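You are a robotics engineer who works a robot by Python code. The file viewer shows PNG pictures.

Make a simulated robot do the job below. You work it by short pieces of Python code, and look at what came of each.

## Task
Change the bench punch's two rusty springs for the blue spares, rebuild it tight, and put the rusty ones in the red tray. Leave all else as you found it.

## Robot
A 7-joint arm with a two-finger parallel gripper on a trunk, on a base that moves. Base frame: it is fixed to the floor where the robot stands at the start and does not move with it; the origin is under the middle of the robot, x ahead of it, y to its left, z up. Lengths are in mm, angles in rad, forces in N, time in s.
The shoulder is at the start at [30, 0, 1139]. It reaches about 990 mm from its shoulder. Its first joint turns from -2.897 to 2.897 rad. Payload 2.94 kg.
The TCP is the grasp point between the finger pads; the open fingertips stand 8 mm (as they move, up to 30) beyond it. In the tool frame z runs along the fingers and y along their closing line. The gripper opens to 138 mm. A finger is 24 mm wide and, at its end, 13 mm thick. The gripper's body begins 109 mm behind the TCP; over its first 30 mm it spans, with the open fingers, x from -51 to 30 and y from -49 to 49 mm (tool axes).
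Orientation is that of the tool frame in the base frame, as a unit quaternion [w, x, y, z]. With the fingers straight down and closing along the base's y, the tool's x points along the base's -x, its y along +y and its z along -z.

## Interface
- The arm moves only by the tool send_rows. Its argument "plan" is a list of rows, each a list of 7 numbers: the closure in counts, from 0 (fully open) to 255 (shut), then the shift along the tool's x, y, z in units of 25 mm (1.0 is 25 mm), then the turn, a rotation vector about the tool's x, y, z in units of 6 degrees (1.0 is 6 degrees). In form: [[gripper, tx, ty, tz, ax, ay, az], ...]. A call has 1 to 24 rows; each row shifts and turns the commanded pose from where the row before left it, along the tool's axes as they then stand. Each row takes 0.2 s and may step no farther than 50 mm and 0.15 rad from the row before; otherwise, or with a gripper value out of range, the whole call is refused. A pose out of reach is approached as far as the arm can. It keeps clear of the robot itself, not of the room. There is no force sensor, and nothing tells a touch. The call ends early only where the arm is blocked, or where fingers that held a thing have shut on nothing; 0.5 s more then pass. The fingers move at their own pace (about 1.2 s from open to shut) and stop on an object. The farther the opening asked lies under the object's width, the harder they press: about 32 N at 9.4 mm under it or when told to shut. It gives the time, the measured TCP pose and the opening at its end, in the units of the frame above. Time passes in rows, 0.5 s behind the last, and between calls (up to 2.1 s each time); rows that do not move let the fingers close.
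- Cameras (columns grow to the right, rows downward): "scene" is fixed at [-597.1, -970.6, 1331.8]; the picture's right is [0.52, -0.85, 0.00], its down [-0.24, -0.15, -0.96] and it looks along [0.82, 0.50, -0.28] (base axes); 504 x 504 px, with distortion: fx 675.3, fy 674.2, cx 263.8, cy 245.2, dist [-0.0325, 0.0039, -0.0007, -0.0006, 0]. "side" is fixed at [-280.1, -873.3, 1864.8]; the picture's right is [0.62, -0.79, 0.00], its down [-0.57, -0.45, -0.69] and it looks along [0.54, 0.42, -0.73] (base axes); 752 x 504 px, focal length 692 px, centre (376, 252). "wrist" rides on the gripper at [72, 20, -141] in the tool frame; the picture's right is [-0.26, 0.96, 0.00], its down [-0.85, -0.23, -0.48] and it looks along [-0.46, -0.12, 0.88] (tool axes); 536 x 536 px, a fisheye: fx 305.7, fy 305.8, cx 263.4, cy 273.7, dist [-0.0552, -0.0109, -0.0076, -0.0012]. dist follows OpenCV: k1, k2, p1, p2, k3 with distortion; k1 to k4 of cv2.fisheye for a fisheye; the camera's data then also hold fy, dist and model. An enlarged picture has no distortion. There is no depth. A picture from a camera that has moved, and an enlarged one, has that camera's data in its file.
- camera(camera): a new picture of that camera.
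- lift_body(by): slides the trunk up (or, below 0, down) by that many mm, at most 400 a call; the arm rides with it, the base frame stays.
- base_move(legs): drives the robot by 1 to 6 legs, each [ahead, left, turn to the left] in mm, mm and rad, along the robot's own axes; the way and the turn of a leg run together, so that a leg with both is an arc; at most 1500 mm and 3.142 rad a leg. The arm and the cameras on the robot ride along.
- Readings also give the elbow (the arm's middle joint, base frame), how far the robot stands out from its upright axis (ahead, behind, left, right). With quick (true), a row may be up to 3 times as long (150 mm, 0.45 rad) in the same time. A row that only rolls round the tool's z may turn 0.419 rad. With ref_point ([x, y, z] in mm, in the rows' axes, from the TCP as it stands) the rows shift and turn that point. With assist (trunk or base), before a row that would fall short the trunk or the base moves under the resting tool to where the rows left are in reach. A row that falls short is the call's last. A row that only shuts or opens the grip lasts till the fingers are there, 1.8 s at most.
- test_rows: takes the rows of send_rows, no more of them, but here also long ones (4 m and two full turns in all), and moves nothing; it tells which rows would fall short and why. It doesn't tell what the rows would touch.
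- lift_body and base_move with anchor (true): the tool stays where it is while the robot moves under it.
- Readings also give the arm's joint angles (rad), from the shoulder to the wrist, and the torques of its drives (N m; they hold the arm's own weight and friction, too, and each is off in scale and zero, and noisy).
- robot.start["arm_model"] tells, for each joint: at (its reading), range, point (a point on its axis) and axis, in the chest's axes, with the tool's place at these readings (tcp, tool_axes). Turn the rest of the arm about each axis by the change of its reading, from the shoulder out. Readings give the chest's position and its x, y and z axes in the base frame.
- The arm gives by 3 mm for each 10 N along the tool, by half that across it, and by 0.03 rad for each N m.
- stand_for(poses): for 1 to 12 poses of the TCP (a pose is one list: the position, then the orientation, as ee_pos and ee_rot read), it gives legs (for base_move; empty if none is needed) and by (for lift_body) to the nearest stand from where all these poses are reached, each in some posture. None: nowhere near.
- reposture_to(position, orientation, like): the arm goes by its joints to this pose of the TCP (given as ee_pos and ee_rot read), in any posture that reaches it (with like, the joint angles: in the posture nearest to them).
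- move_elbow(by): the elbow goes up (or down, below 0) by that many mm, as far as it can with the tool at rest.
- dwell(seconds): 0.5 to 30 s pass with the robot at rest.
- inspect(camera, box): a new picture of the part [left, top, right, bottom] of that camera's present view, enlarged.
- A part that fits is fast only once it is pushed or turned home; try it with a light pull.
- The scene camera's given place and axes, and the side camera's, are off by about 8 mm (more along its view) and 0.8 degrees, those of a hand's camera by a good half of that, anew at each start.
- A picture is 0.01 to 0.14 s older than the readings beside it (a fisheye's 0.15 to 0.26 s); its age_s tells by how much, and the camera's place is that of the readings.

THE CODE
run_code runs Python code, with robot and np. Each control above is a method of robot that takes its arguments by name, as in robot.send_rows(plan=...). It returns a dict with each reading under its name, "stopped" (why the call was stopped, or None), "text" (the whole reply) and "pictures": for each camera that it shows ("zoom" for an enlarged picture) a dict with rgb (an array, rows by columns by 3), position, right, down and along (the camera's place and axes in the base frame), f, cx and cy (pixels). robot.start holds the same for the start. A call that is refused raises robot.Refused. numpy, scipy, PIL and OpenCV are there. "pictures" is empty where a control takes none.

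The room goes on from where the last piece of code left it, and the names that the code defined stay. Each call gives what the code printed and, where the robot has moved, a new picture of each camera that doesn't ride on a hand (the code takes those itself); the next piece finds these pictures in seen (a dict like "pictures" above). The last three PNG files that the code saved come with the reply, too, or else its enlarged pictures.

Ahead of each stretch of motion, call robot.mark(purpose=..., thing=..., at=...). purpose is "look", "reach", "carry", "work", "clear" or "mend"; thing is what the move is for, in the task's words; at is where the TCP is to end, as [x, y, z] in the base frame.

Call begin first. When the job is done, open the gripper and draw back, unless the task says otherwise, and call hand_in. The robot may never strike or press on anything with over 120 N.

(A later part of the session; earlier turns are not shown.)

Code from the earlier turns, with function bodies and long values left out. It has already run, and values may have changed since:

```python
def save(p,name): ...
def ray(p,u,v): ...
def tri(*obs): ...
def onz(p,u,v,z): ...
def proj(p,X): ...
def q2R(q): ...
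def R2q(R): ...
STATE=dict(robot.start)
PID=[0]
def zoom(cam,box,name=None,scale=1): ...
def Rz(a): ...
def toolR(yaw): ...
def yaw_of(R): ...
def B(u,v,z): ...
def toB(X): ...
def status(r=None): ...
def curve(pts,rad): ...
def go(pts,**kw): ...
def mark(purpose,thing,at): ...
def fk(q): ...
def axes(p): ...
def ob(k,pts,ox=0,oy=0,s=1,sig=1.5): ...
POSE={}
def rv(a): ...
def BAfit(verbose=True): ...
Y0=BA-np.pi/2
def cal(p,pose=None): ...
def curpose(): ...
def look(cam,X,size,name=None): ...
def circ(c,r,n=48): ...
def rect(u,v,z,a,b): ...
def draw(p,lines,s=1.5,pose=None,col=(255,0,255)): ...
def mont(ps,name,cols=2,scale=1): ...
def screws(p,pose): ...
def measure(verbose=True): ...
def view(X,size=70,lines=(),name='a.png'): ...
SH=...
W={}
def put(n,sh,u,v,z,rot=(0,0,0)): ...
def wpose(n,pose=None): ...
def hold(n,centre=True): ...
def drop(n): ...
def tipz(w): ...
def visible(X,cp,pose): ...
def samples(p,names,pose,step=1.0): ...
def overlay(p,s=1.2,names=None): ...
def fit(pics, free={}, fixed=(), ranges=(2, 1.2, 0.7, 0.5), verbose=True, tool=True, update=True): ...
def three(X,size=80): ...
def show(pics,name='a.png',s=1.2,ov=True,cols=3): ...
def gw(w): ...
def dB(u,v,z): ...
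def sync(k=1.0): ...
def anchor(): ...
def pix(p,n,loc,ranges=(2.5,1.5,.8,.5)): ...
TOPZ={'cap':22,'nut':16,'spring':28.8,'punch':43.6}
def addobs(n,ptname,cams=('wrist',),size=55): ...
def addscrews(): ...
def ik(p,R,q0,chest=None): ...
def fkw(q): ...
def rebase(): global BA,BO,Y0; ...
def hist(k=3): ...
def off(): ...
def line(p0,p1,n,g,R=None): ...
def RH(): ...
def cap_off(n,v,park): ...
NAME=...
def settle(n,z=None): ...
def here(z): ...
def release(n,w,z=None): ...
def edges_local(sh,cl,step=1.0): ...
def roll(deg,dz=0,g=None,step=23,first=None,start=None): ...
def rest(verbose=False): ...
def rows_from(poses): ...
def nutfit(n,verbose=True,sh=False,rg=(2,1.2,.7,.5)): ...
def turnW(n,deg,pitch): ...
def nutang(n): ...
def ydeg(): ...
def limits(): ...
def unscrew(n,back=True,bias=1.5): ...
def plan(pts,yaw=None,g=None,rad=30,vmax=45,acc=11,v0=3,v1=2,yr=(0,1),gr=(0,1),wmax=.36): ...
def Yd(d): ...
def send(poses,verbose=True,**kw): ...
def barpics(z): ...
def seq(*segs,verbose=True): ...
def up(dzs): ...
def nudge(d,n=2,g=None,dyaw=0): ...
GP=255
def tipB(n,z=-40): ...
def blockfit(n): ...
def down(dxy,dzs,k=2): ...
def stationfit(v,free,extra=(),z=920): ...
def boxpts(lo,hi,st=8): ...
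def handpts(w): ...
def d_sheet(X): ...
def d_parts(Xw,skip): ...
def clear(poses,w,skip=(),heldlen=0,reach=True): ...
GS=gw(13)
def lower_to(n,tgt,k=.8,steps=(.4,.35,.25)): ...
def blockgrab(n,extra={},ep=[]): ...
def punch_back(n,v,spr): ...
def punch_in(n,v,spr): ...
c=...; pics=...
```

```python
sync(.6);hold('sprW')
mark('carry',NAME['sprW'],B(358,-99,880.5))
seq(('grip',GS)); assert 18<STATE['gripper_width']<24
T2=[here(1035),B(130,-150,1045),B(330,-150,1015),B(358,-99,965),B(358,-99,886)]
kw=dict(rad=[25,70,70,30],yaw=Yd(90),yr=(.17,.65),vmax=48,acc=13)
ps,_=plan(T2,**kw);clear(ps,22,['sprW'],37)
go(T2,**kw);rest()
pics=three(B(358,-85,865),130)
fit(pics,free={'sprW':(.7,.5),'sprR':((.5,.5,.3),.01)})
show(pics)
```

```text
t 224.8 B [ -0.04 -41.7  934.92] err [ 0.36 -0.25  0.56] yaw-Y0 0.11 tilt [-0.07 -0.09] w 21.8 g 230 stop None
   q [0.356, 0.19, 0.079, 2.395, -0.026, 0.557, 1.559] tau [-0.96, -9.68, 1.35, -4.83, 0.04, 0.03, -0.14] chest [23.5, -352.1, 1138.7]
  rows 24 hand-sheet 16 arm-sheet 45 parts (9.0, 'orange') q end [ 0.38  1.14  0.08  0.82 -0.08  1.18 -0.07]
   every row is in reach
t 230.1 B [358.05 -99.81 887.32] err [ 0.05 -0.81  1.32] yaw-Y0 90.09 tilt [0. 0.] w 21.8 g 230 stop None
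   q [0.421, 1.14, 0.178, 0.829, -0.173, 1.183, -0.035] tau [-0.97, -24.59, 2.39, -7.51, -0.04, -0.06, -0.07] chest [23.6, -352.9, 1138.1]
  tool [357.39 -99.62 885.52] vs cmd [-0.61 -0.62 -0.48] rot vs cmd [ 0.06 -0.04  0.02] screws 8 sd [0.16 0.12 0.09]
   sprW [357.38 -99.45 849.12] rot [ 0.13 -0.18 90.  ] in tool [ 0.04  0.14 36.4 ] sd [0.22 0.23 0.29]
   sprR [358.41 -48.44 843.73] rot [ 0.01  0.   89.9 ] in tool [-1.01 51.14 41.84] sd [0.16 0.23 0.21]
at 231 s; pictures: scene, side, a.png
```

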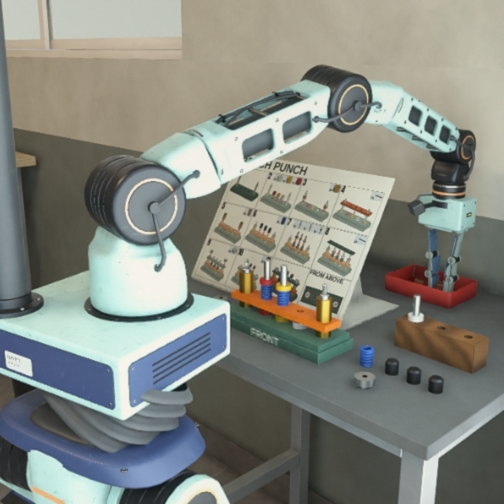

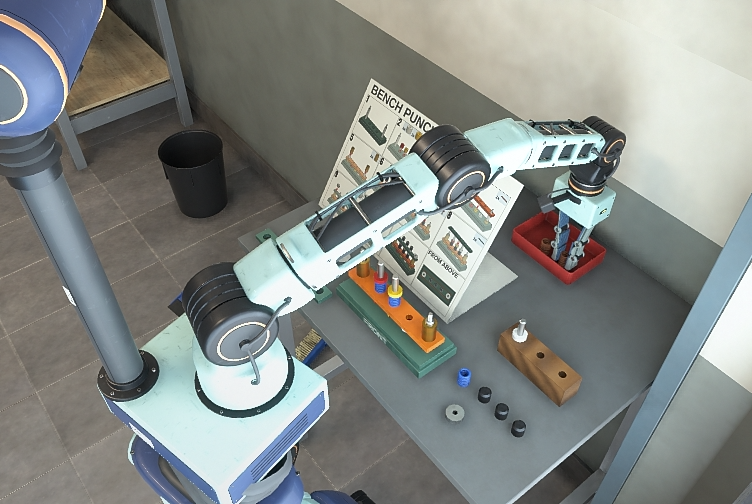

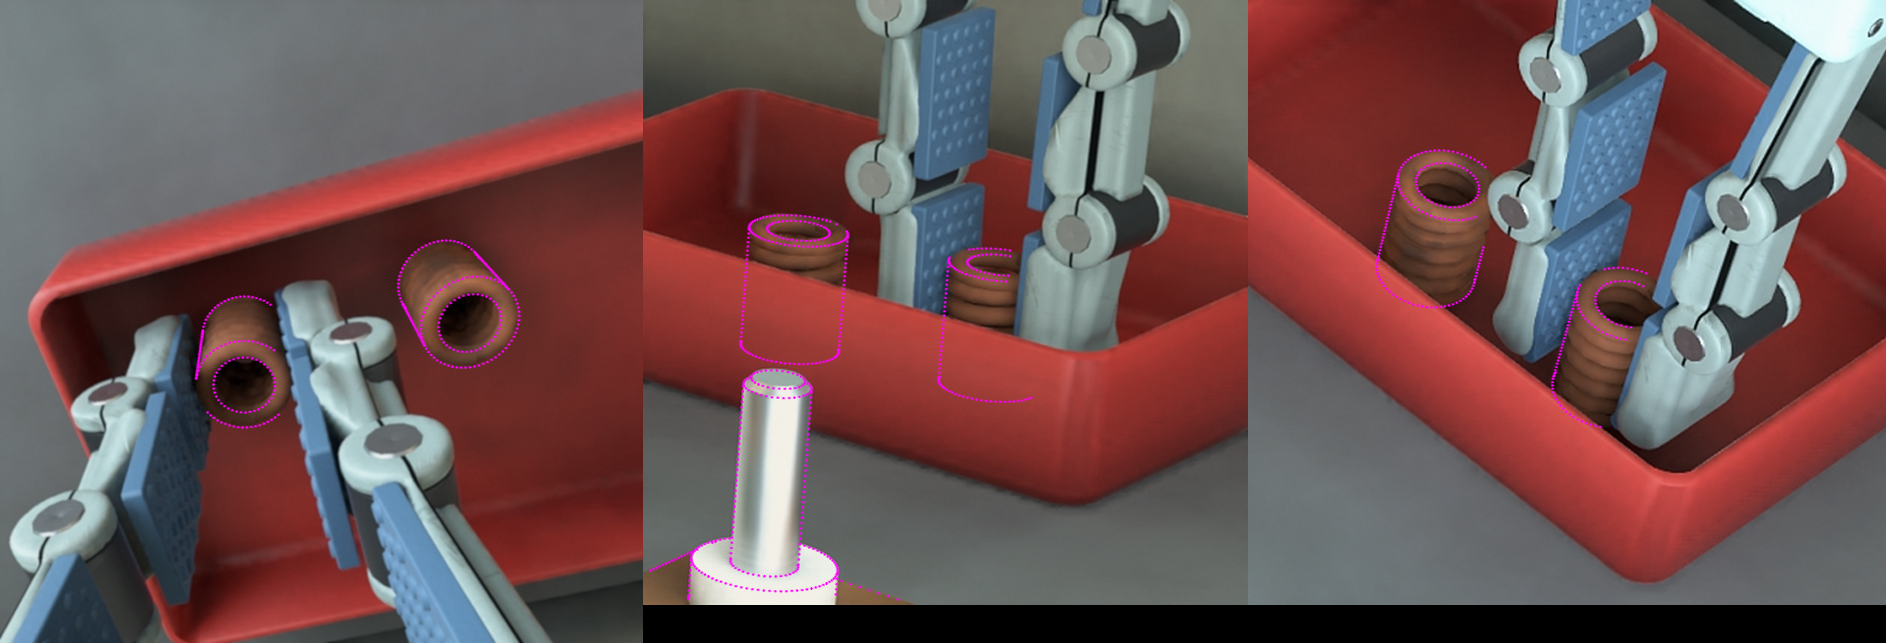

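```python
seq(down((0,1),[2.5,1.8,1.2]),verbose=False);measure();print(toB(wpose('sprW')[0]))
release('sprW',31,843.7);sync(.5)
c=toB(W['sp1']['p'])
P4=[here(950),B(320,-155,1005),B(c[0],c[1],1010),B(c[0],c[1],875.5)]
kw=dict(rad=[25,50,50],yaw=Y0,yr=(.42,.85),g=gw(38),gr=(.2,1),vmax=48,acc=13)
ps,_=plan(P4,**kw);clear(ps,38,['sp1','sprW','sprR'])
mark('reach',NAME['sp1'],B(c[0],c[1],875.5))
go(P4,**kw);rest()
pics=three(B(c[0],c[1],860),90)+[look('wrist',B(0,-95,920),90),look('side',B(358,-75,860),130)]
fit(pics,free={'sp1':((.7,.7,.1),.01),'sprW':((.7,.7,.1),.01)},fixed=['slvR','studR','capW'])
show(pics)
```

```text
seen 8 rms 0.46 B [357.35 -98.51 880.34] vs cmd [-0.65 -0.51 -0.16] vs read [-0.42  0.54 -1.18] rot vs cmd (deg, bench) [0.09 0.01 0.04]
[357.31 -98.32 843.94]
  rows 24 hand-sheet 13 arm-sheet 49 parts (23.8, 'nutR') q end [ 0.82  0.44  0.18  2.27 -0.18  0.44  1.31]
   every row is in reach
t 237.3 B [  15.09 -178.32  873.42] err [ 1.79 -1.28 -2.08] yaw-Y0 0.11 tilt [-0.02  0.16] w 38.2 g 184 stop None
   q [0.62, 0.447, -0.052, 2.264, 0.054, 0.435, 1.1] tau [-0.45, -12.53, 1.57, -4.67, 0.09, -0.05, -0.1] chest [23.2, -352.5, 1139.0]
  tool [  14.54 -179.04  872.3 ] vs cmd [ 1.24 -2.   -3.2 ] rot vs cmd [ 0.08  0.06 -0.13] screws 8 sd [0.05 0.04 0.09]
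   sp1 [  12.85 -177.42  840.14] rot [0. 0. 0.] in tool [ 1.57 -1.66 32.16] sd [0.09 0.1  0.09]
   sprW [357.71 -98.32 843.71] rot [ 0.    0.   90.01] in tool [ 81.44 343.02  28.31] sd [0.16 0.22 0.1 ]
at 238 s; pictures: scene, side, a.png
```

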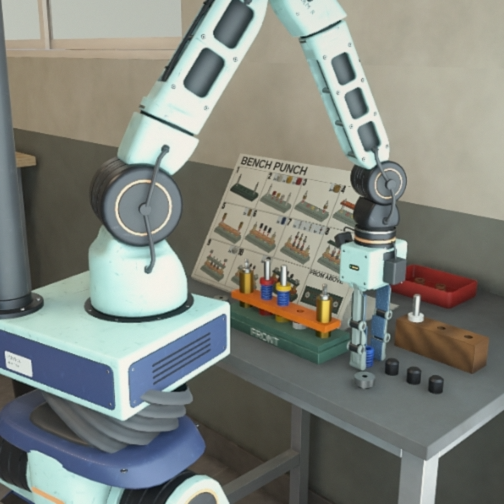

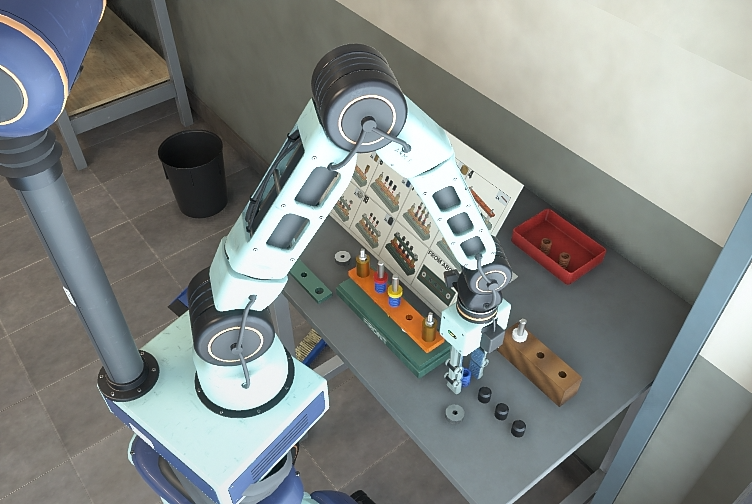

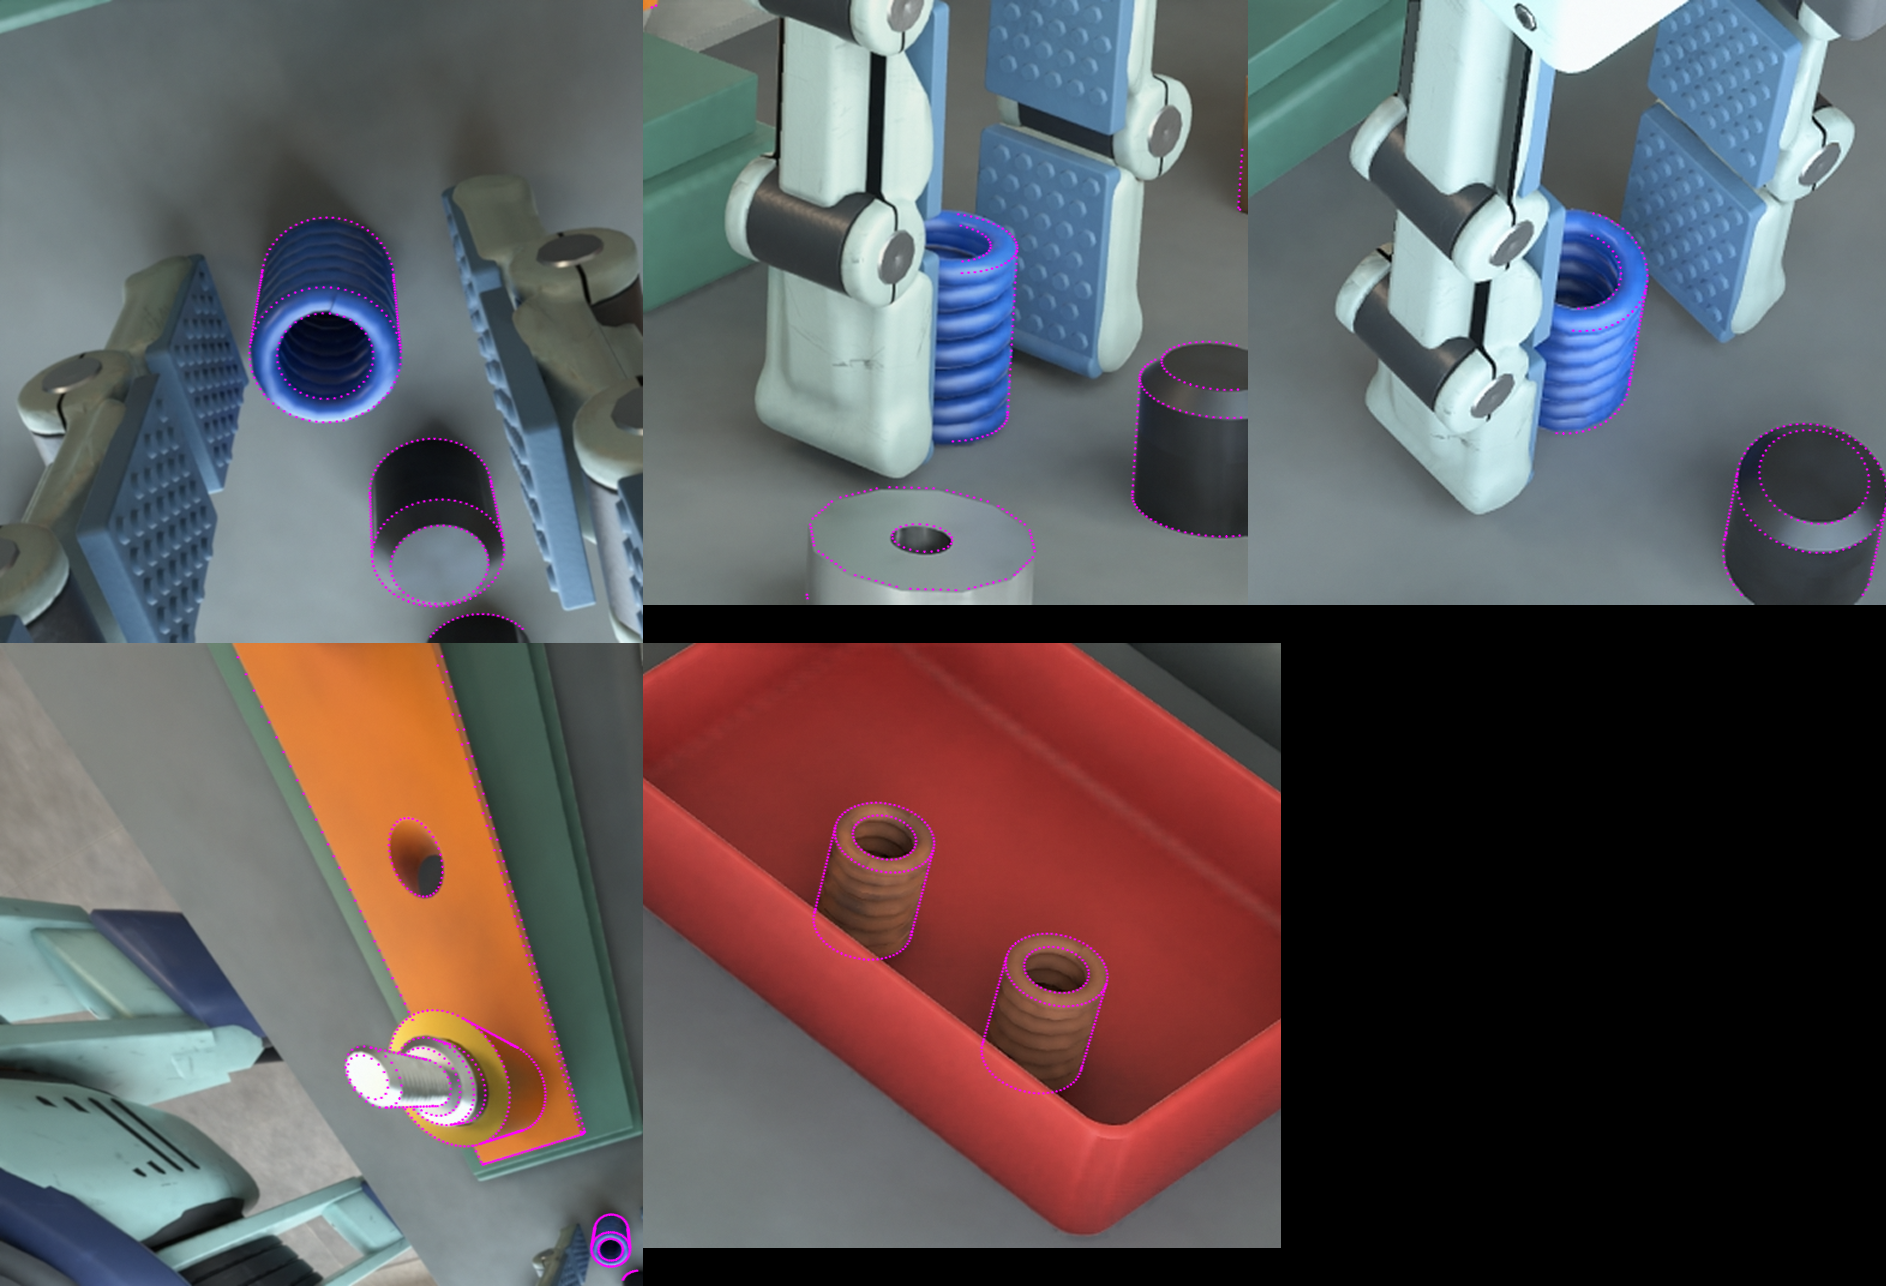

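```python
sync(.8)
mark('carry',NAME['sp1'],B(0,-42,932))
seq(nudge((-1.4,1.2,1.5),1,gw(28)),('grip',GS)); assert 18<STATE['gripper_width']<24
W['sp1']['held']=(np.array([0,0,34.]),RH())
P5=[here(1025),B(0,-42,1030),B(0,-42,897.8+34+6)];kw=dict(rad=[40,30])
ps,_=plan(P5,**kw);clear(ps,22,['sp1','orange'],35,reach=False)
go(P5,**kw);rest()
pics=stationfit(-42,{'sp1':(.9,.5)});show(pics[:3],'b.png')
sync(.7);lower_to('sp1',(0,-42,898.3),k=.7)
pics=stationfit(-42,{'sp1':(.3,.3)});show(pics[:3])
```

```text
t 238.4 B [  13.25 -176.71  875.92] err [0.36 0.73 1.49] yaw-Y0 0.11 tilt [-0.02  0.16] w 20.5 g 230 stop None
   q [0.618, 0.438, -0.052, 2.271, 0.054, 0.436, 1.101] tau [-0.54, -12.49, 1.32, -4.37, 0.07, 0.02, -0.14] chest [23.3, -352.5, 1139.0]
  rows 16 hand-sheet 72 arm-sheet 178 parts (15.9, 'punY') q end [ 0.23  0.19 -0.05  2.39  0.02  0.57  1.52]
t 242.0 B [  0.15 -42.07 938.62] err [ 0.15 -0.07  0.82] yaw-Y0 0.11 tilt [-0.02  0.16] w 20.5 g 230 stop None
   q [0.347, 0.183, 0.07, 2.388, -0.021, 0.574, 1.553] tau [-1.2, -10.57, 1.66, -4.75, -0.03, -0.03, -0.04] chest [23.3, -352.5, 1139.0]
  tool [ -0.24 -41.31 938.86] vs cmd [-0.24  0.69  1.06] rot vs cmd [0.11 0.2  0.02] screws 8 sd [0.05 0.1  0.08]
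   sp1 [ -0.18 -41.74 903.93] rot [-0.05  0.21  0.02] in tool [-0.49  0.18 34.92] sd [0.19 0.17 0.22]
t 243.5 B [  0.23 -41.53 933.52] err [0.27 0.17 0.62] yaw-Y0 0.11 tilt [-0.02  0.16] w 20.5 g 230 stop None
   q [0.346, 0.197, 0.068, 2.391, -0.023, 0.555, 1.557] tau [-1.2, -9.73, 1.64, -4.37, 0.03, -0.07, -0.03] chest [23.3, -352.5, 1139.0]
  tool [ -0.09 -41.1  933.18] vs cmd [-0.05  0.6   0.27] rot vs cmd [0.12 0.17 0.02] screws 8 sd [0.05 0.1  0.08]
   sp1 [ -0.   -41.52 898.19] rot [-0.08  0.17  0.02] in tool [-0.5   0.19 34.98] sd [0.14 0.13 0.17]
at 244 s; pictures: scene, side, b.png, a.png
```

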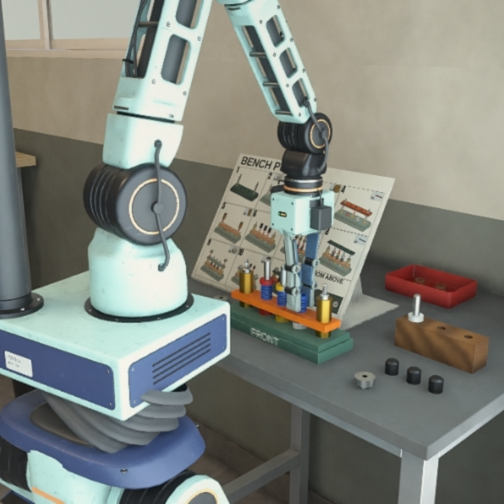

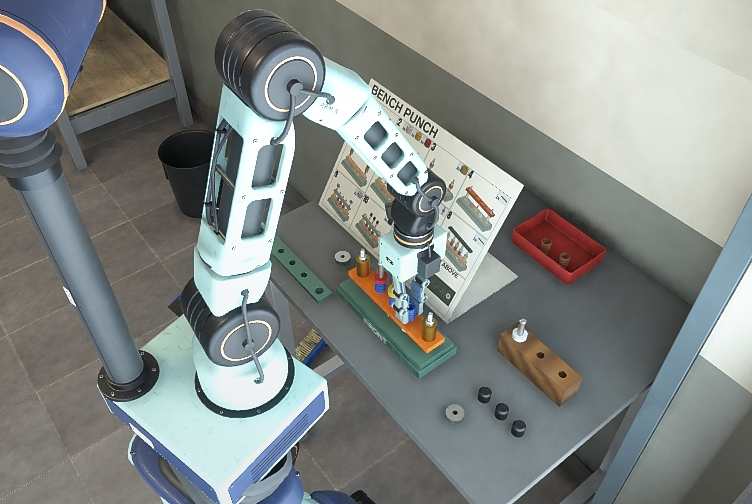

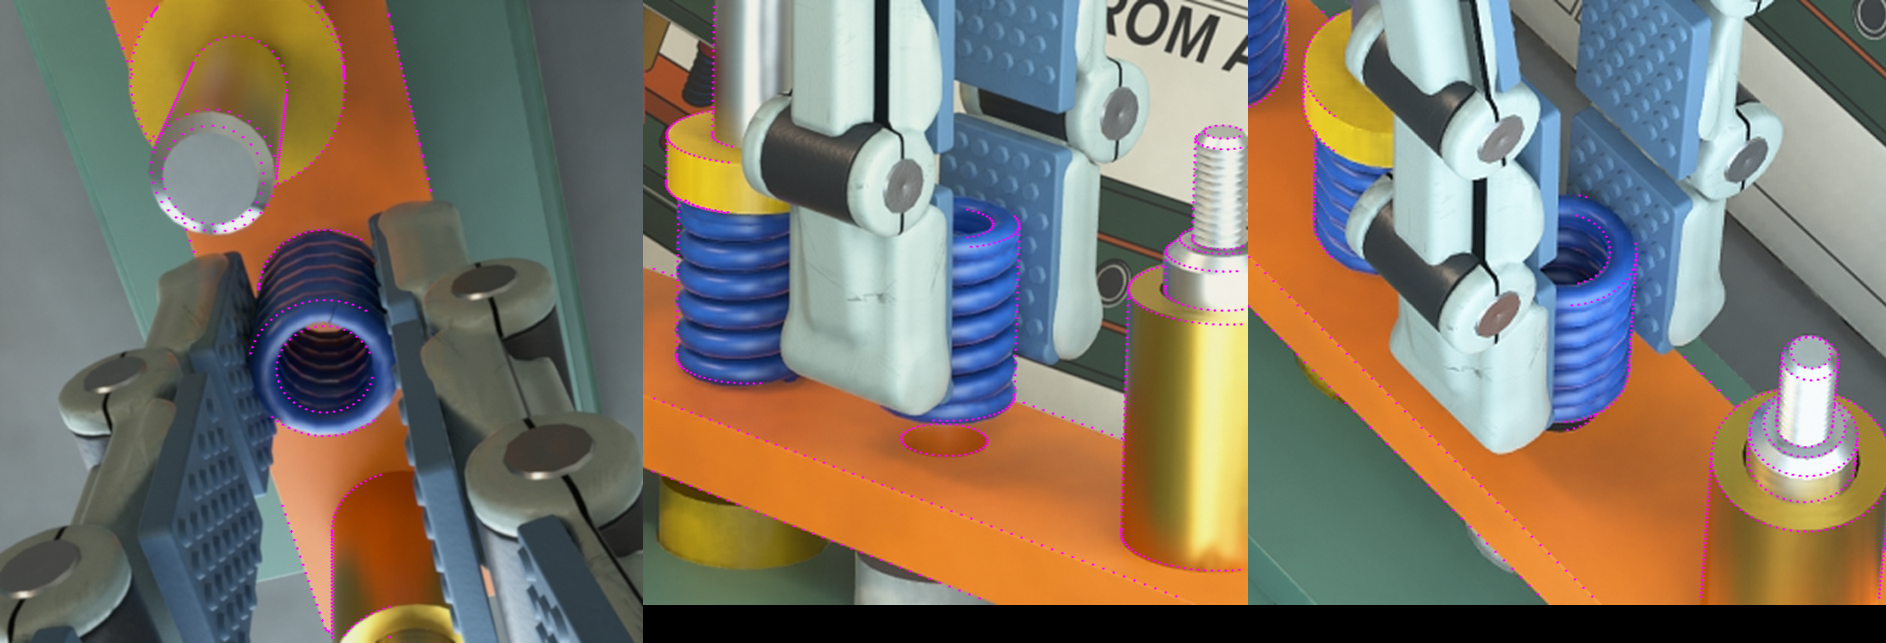

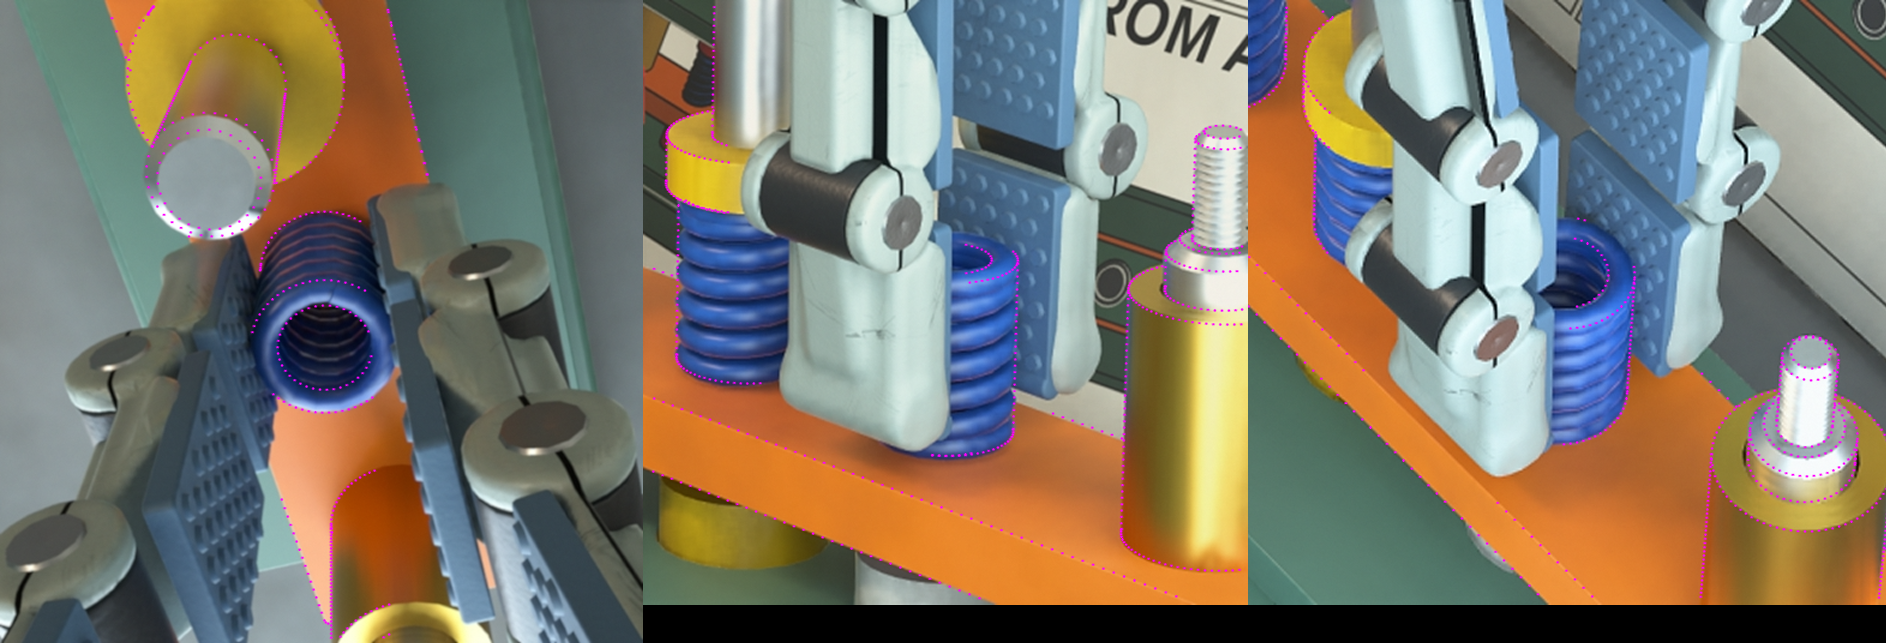

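```python
release('sp1',36,897.8)
c=toB(W['punW']['p'])
mark('reach',NAME['punW'],B(c[0],c[1],934.5))
go([here(1035),B(c[0],c[1],1025),B(c[0],c[1],934.5)],rad=[25,45],g=gw(28),gr=(.5,1));rest()
pics=blockgrab('punW',{'sp1':((.5,.5,.05),.01)},[look(c,B(0,-42,912),60) for c in('scene','side')]);show(pics,'b.png')
e=toB(W['punW']['p'])-toB(curpose()[0]);print(e)
if np.hypot(*e[:2])<2.5 and abs(e[2]+45)<3.5 and np.hypot(*(toB(W['sp1']['p'])[:2]-[0,-42]))<1.2:
    show(punch_back('punW',-42,'sp1')[:3])
```

```text
t 248.1 B [ 129.59 -188.9   934.32] err [-1.13  0.14 -0.18] yaw-Y0 0.11 tilt [0. 0.] w 28.8 g 202 stop None
   q [0.564, 0.515, -0.026, 1.864, 0.017, 0.763, 1.215] tau [-0.58, -16.0, 1.21, -5.65, 0.03, -0.08, -0.1] chest [23.3, -352.5, 1139.0]
  tool [ 129.92 -188.    933.77] vs cmd [-0.8   1.03 -0.73] rot vs cmd [ 0.01 -0.02  0.05] screws 8 sd [0.06 0.04 0.08]
   punW [ 130.81 -188.99  889.59] rot [ 0.31 -0.05 -0.05] in tool [-1.    0.88 44.18] sd [0.07 0.06 0.06]
   block [ 130.02 -240.08  839.73] rot [ 0.    0.   -0.06] in tool [-52.1    0.03  94.03] sd [0.07 0.05 0.04]
   sp1 [  0.12 -41.66 897.8 ] rot [0.   0.   0.02] in tool [ 146.44 -129.7    35.95] sd [0.12 0.13 0.05]
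[  0.9   -0.99 -44.18]
t 254.4 B [  -0.21  -42.67 1023.32] err [-0.21 -1.67  0.64] yaw-Y0 0.11 tilt [0.16 0.02] w 12.0 g 255 stop None
   q [0.354, -0.01, 0.07, 2.297, 0.0, 0.855, 1.531] tau [-0.48, -9.1, 1.32, -6.77, 0.08, -0.12, -0.15] chest [23.3, -352.5, 1139.0]
  tool [   0.49  -42.34 1023.26] vs cmd [ 0.49 -1.34  0.58] rot vs cmd [0.   0.   0.03] screws 8 sd [0.04 0.05 0.06]
   punW [  0.41 -43.26 979.37] rot [ 0.01  0.7  -0.06] in tool [-0.92 -0.08 43.89] sd [0.04 0.04 0.07]
   sp1 [  0.09 -41.63 897.81] rot [-0.    0.    0.02] in tool [  0.71  -0.39 125.45] sd [0.05 0.08 0.05]
tip [ -0.08 -43.25 939.37]
at 255 s; pictures: scene, side, b.png, a.png
```

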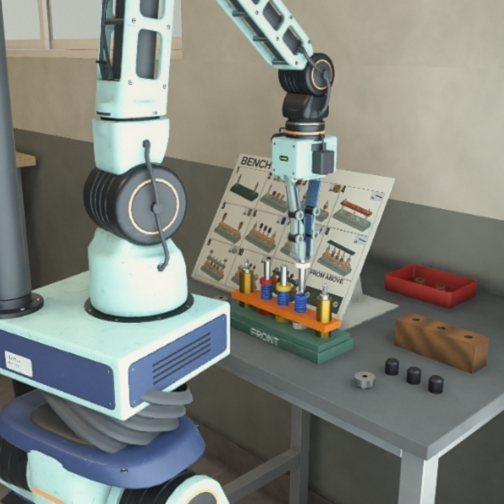

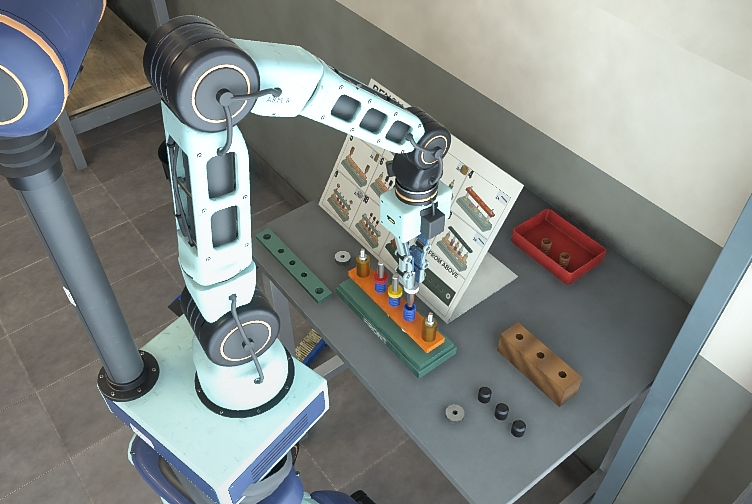

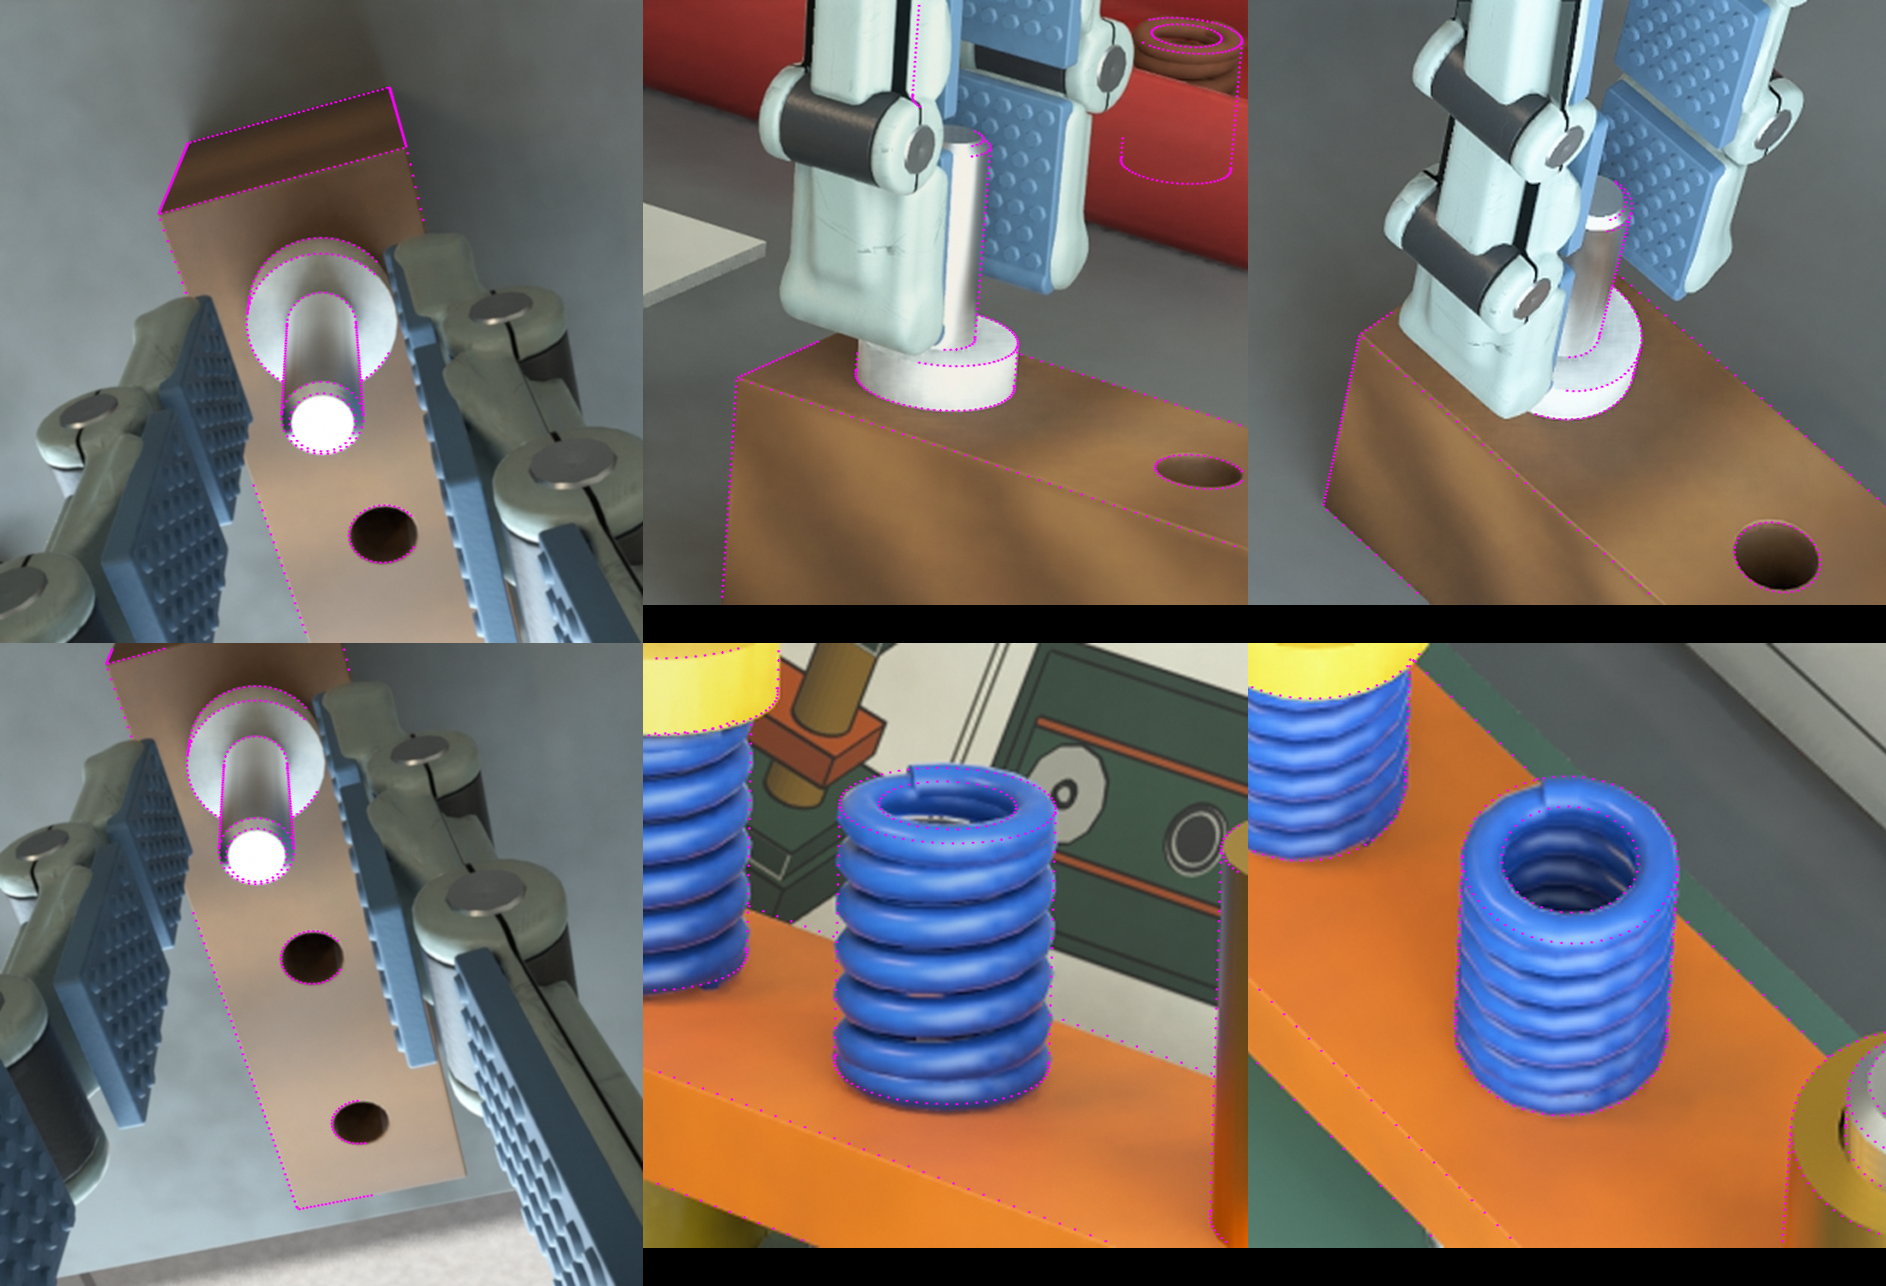

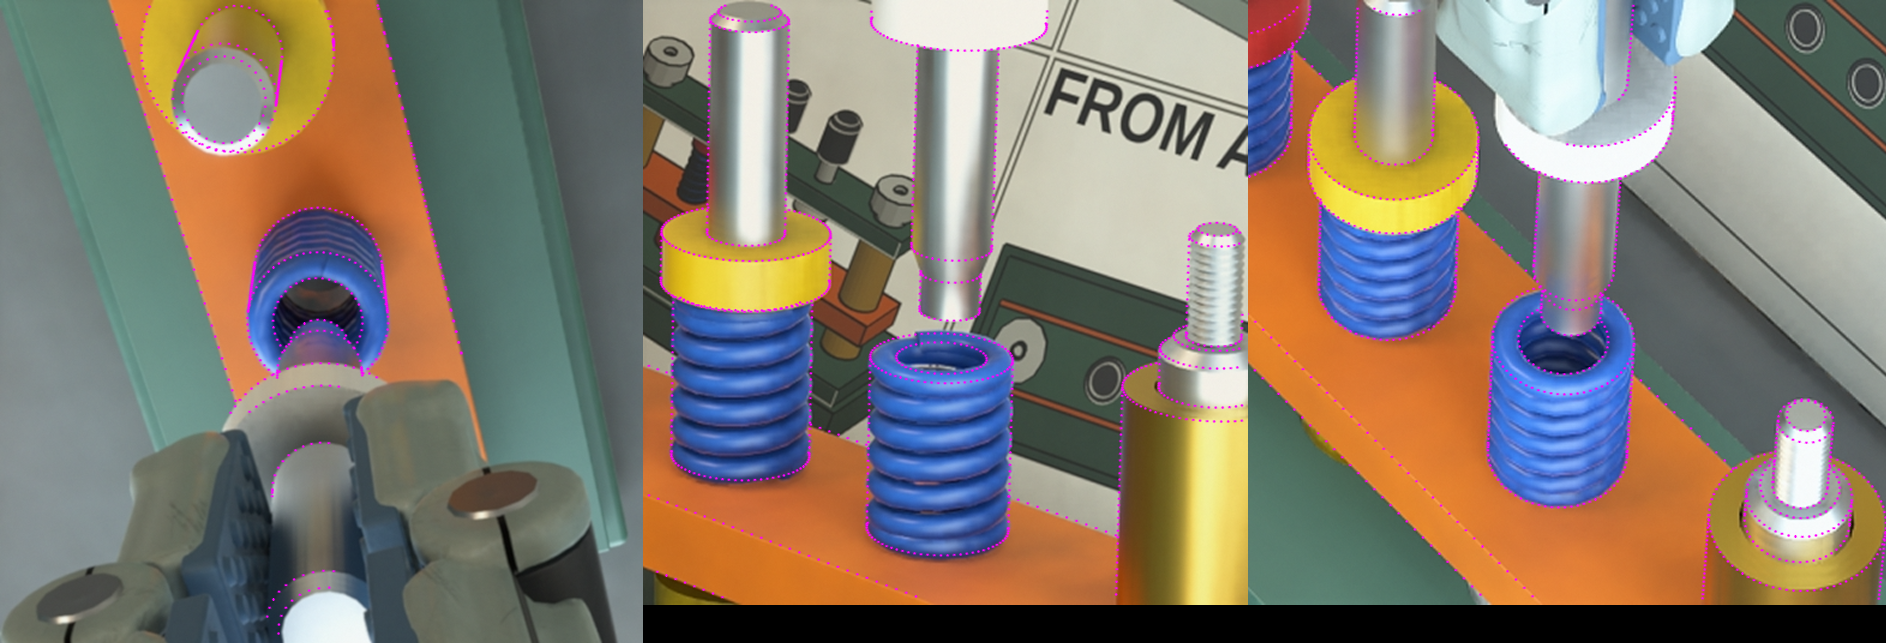

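```python
seq(down((.1,1.15),[2,2]));rest()
pics=stationfit(-42,{'punW':(.3,.3)},[look(c,B(0,-42,985),90) for c in('scene','side','wrist')],935)
t=tipB('punW');print('tip',t)
if np.hypot(*(t[:2]-[0,-41.8]))<1.2: pics=punch_in('punW',-42,'sp1')
show(pics[:3])
```

```text
t 255.8 B [  -0.22  -39.69 1020.52] err [-0.32  0.16  1.84] yaw-Y0 -0.05 tilt [0.16 0.02] w 12.0 g 255 stop None
   q [0.349, -0.003, 0.075, 2.302, 0.0, 0.843, 1.541] tau [-1.43, -8.84, 1.75, -6.56, -0.08, -0.1, -0.12] chest [23.3, -352.5, 1139.0]
  tool [   1.27  -40.   1019.26] vs cmd [ 1.17 -0.15  0.58] rot vs cmd [-0.01  0.01  0.02] screws 8 sd [0.04 0.05 0.07]
   punW [  1.18 -40.89 975.39] rot [-0.01  0.74 -0.07] in tool [-0.89 -0.08 43.87] sd [0.04 0.05 0.07]
tip [  0.67 -40.89 935.39]
t 258.3 B [ -0.91 -41.09 983.32] err [-0.51 -0.5   1.53] yaw-Y0 0.11 tilt [0.16 0.02] w 12.0 g 255 stop None
   q [0.347, 0.072, 0.072, 2.349, -0.009, 0.719, 1.545] tau [-1.27, -9.4, 1.79, -6.0, 0.02, -0.04, -0.04] chest [23.3, -352.5, 1139.0]
  tool [ -0.03 -40.34 982.76] vs cmd [0.36 0.25 0.97] rot vs cmd [ 0.01  0.02 -0.  ] screws 8 sd [0.04 0.07 0.07]
   punW [ -0.08 -41.18 938.85] rot [-0.    0.67 -0.09] in tool [-0.86 -0.04 43.91] sd [0.08 0.07 0.08]
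   sp1 [ -0.56 -41.22 897.81] rot [-0.11  0.01  0.02] in tool [-0.9  -0.5  84.95] sd [0.11 0.14 0.05]
tip [ -0.55 -41.18 898.85] dz 11.450773619008714
t 260.2 B [  0.13 -41.14 971.32] err [0.15 0.01 0.98] yaw-Y0 0.11 tilt [0. 0.] w 12.0 g 255 stop None
   q [0.346, 0.101, 0.068, 2.358, -0.012, 0.684, 1.546] tau [-0.68, -9.63, 1.58, -6.06, 0.01, -0.17, -0.09] chest [23.3, -352.5, 1139.0]
  tool [  1.02 -41.31 971.45] vs cmd [ 1.04 -0.15  1.11] rot vs cmd [0.02 0.08 0.01] screws 8 sd [0.04 0.07 0.07]
   punW [  0.96 -42.17 927.62] rot [ 0.05  0.71 -0.08] in tool [-0.88  0.   43.83] sd [0.08 0.06 0.08]
   sp1 [  0.08 -41.9  897.82] rot [-0.07  0.03  0.02] in tool [-0.61 -0.83 73.63] sd [0.12 0.14 0.05]
at 261 s; pictures: scene, side, a.png
```

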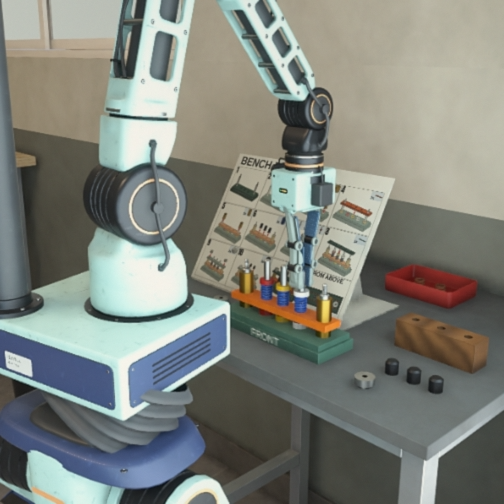

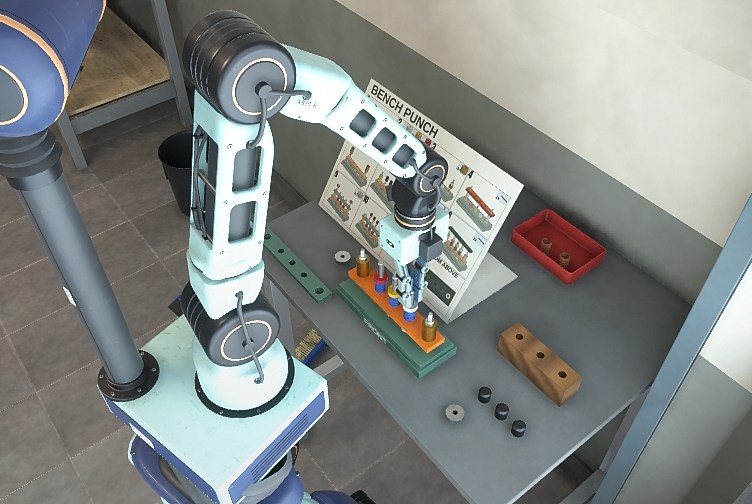

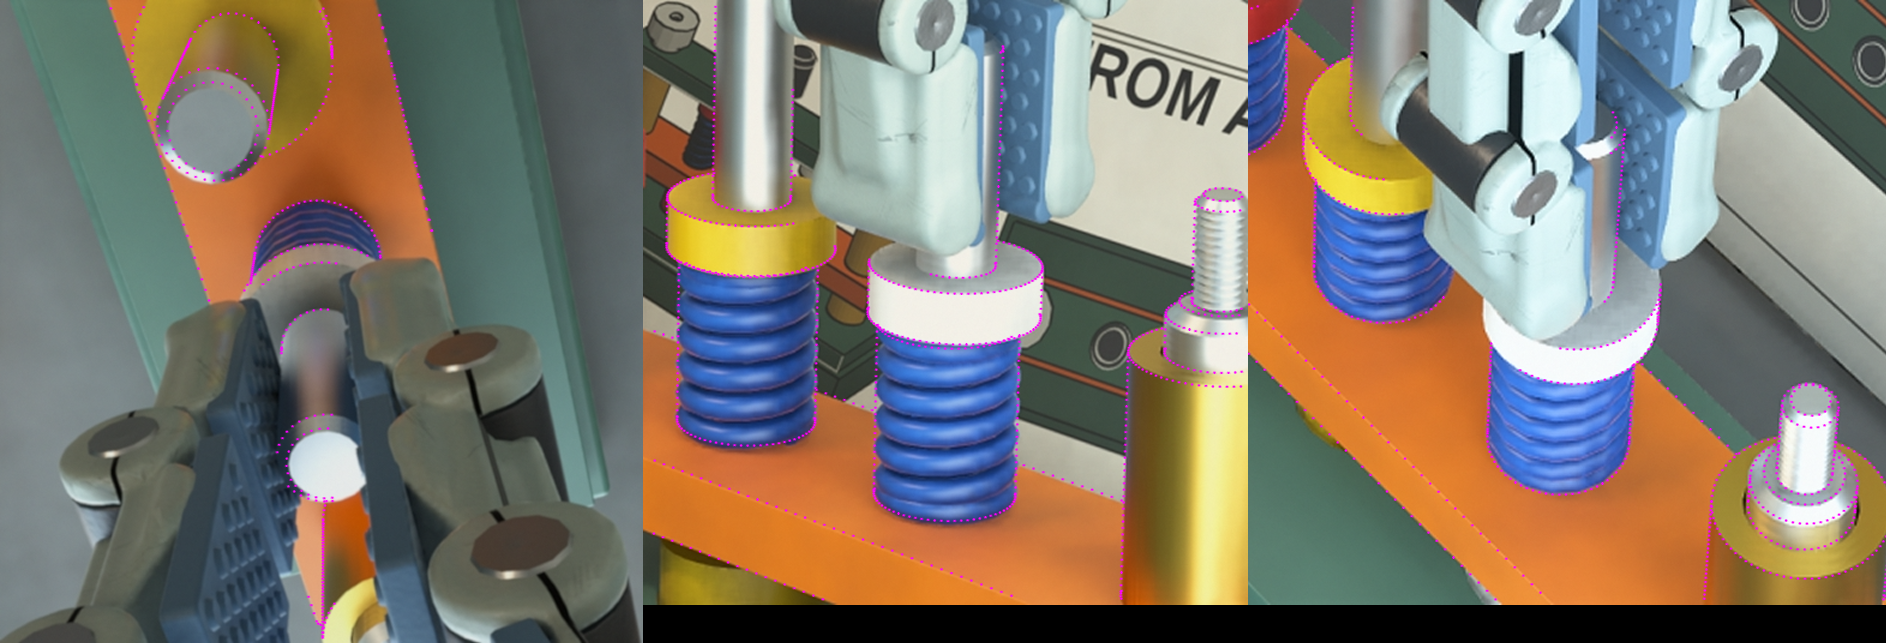

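```python
release('punW',34,927.5);sync(.6)
c=toB(W['bar']['p'])
mark('reach',NAME['bar'],B(c[0],c[1],871))
P6=[here(1035),B(-65,130,1030),B(c[0],c[1],965),B(c[0],c[1],878)];kw=dict(rad=[25,60,45],g=gw(50),gr=(.2,1),yaw=Yd(.2))
ps,_=plan(P6,**kw);clear(ps,50,['bar','punW'],reach=False)
go(P6,**kw);rest()
def parkbar(free):
    pics=[look('wrist',B(-72,240,850),120),look('wrist',B(-72,310,850),100),look('wrist',B(-30,170,850),140),look('side',B(-72,200,845),200),look('side',B(16,186,850),60)]
    fit(pics,free=free,fixed=['nutL']);return pics
pics=parkbar({'bar':((.5,.5,.05),(.01,.01,.4))})
e=toB(W['bar']['p'])+[0,0,30.9]-toB(curpose()[0]);print(e)
seq(down(.75*e[:2],[-e[2]*.55,-e[2]*.35]));rest()
pics=parkbar({'bar':((.5,.5,.05),(.01,.01,.4))})
keep=curpose()
pp=[look(c,B(0,v,950),70) for c in('scene','side') for v in(-42,0,42)]
fit(pp,free={n:((.6,.6,.1),.4) for n in('punW','punY','punR')});POSE[PID[0]]=keep
print([tipB(n,43) for n in('punW','punY','punR')])
show(pics[:2]+pics[3:4]+pp[:3])
```

```text
rows 16 hand-sheet 81 arm-sheet 210 parts (27.2, 'sp1') q end [-0.53  0.44  0.07  2.26 -0.07  0.44  2.46]
t 265.1 B [-70.05 240.44 877.62] err [ 1.26  1.28 -0.38] yaw-Y0 0.11 tilt [0.16 0.02] w 50.1 g 162 stop None
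   q [-0.257, 0.464, 0.37, 2.257, -0.363, 0.475, 2.73] tau [-1.07, -13.64, 2.58, -4.06, -0.07, -0.05, -0.08] chest [23.3, -352.4, 1138.9]
  tool [-69.56 239.34 877.68] vs cmd [ 1.75  0.18 -0.32] rot vs cmd [-0.05 -0.22 -0.31] screws 0 sd [0.08 0.08 0.08]
   bar [-71.22 239.21 840.02] rot [-0.    0.    0.32] in tool [-0.1  -1.81 37.66] sd [0.06 0.07 0.05]
[-1.66 -0.13 -6.77]
t 266.3 B [-71.21 241.4  871.22] err [ 1.35  2.33 -0.69] yaw-Y0 -0.05 tilt [ 0.02 -0.16] w 50.1 g 162 stop None
   q [-0.274, 0.478, 0.356, 2.26, -0.375, 0.457, 2.747] tau [-1.0, -13.06, 2.37, -4.33, 0.02, -0.06, -0.06] chest [23.3, -352.5, 1138.9]
  tool [-71.27 239.74 871.37] vs cmd [ 1.29  0.68 -0.54] rot vs cmd [-0.1  -0.18 -0.3 ] screws 3 sd [0.07 0.07 0.07]
   bar [-71.2  239.22 840.03] rot [-0.    0.    0.31] in tool [-0.47 -0.03 31.34] sd [0.06 0.06 0.04]
  tool [-71.44 241.48 870.61] vs cmd [ 1.11  2.41 -1.3 ] rot vs cmd [-0.13 -0.21 -0.25] screws 3 sd [0.78 0.79 0.27]
   punW [  0.97 -42.23 927.62] rot [-0.05  0.69 -0.08] in tool [-283.77   72.86  -56.12] sd [0.08 0.08 0.05]
   punY [  0.23  -0.4  927.47] rot [-0.13  0.17  0.  ] in tool [-241.95   72.08  -56.07] sd [0.05 0.06 0.04]
   punR [  0.69  41.57 927.41] rot [-0.15  0.09  0.01] in tool [-199.97   72.51  -56.09] sd [0.06 0.06 0.05]
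[array([  1.49, -42.19, 970.62]), array([  0.36,  -0.31, 970.47]), array([  0.76,  41.68, 970.41])]
at 267 s; pictures: scene, side, a.png
```

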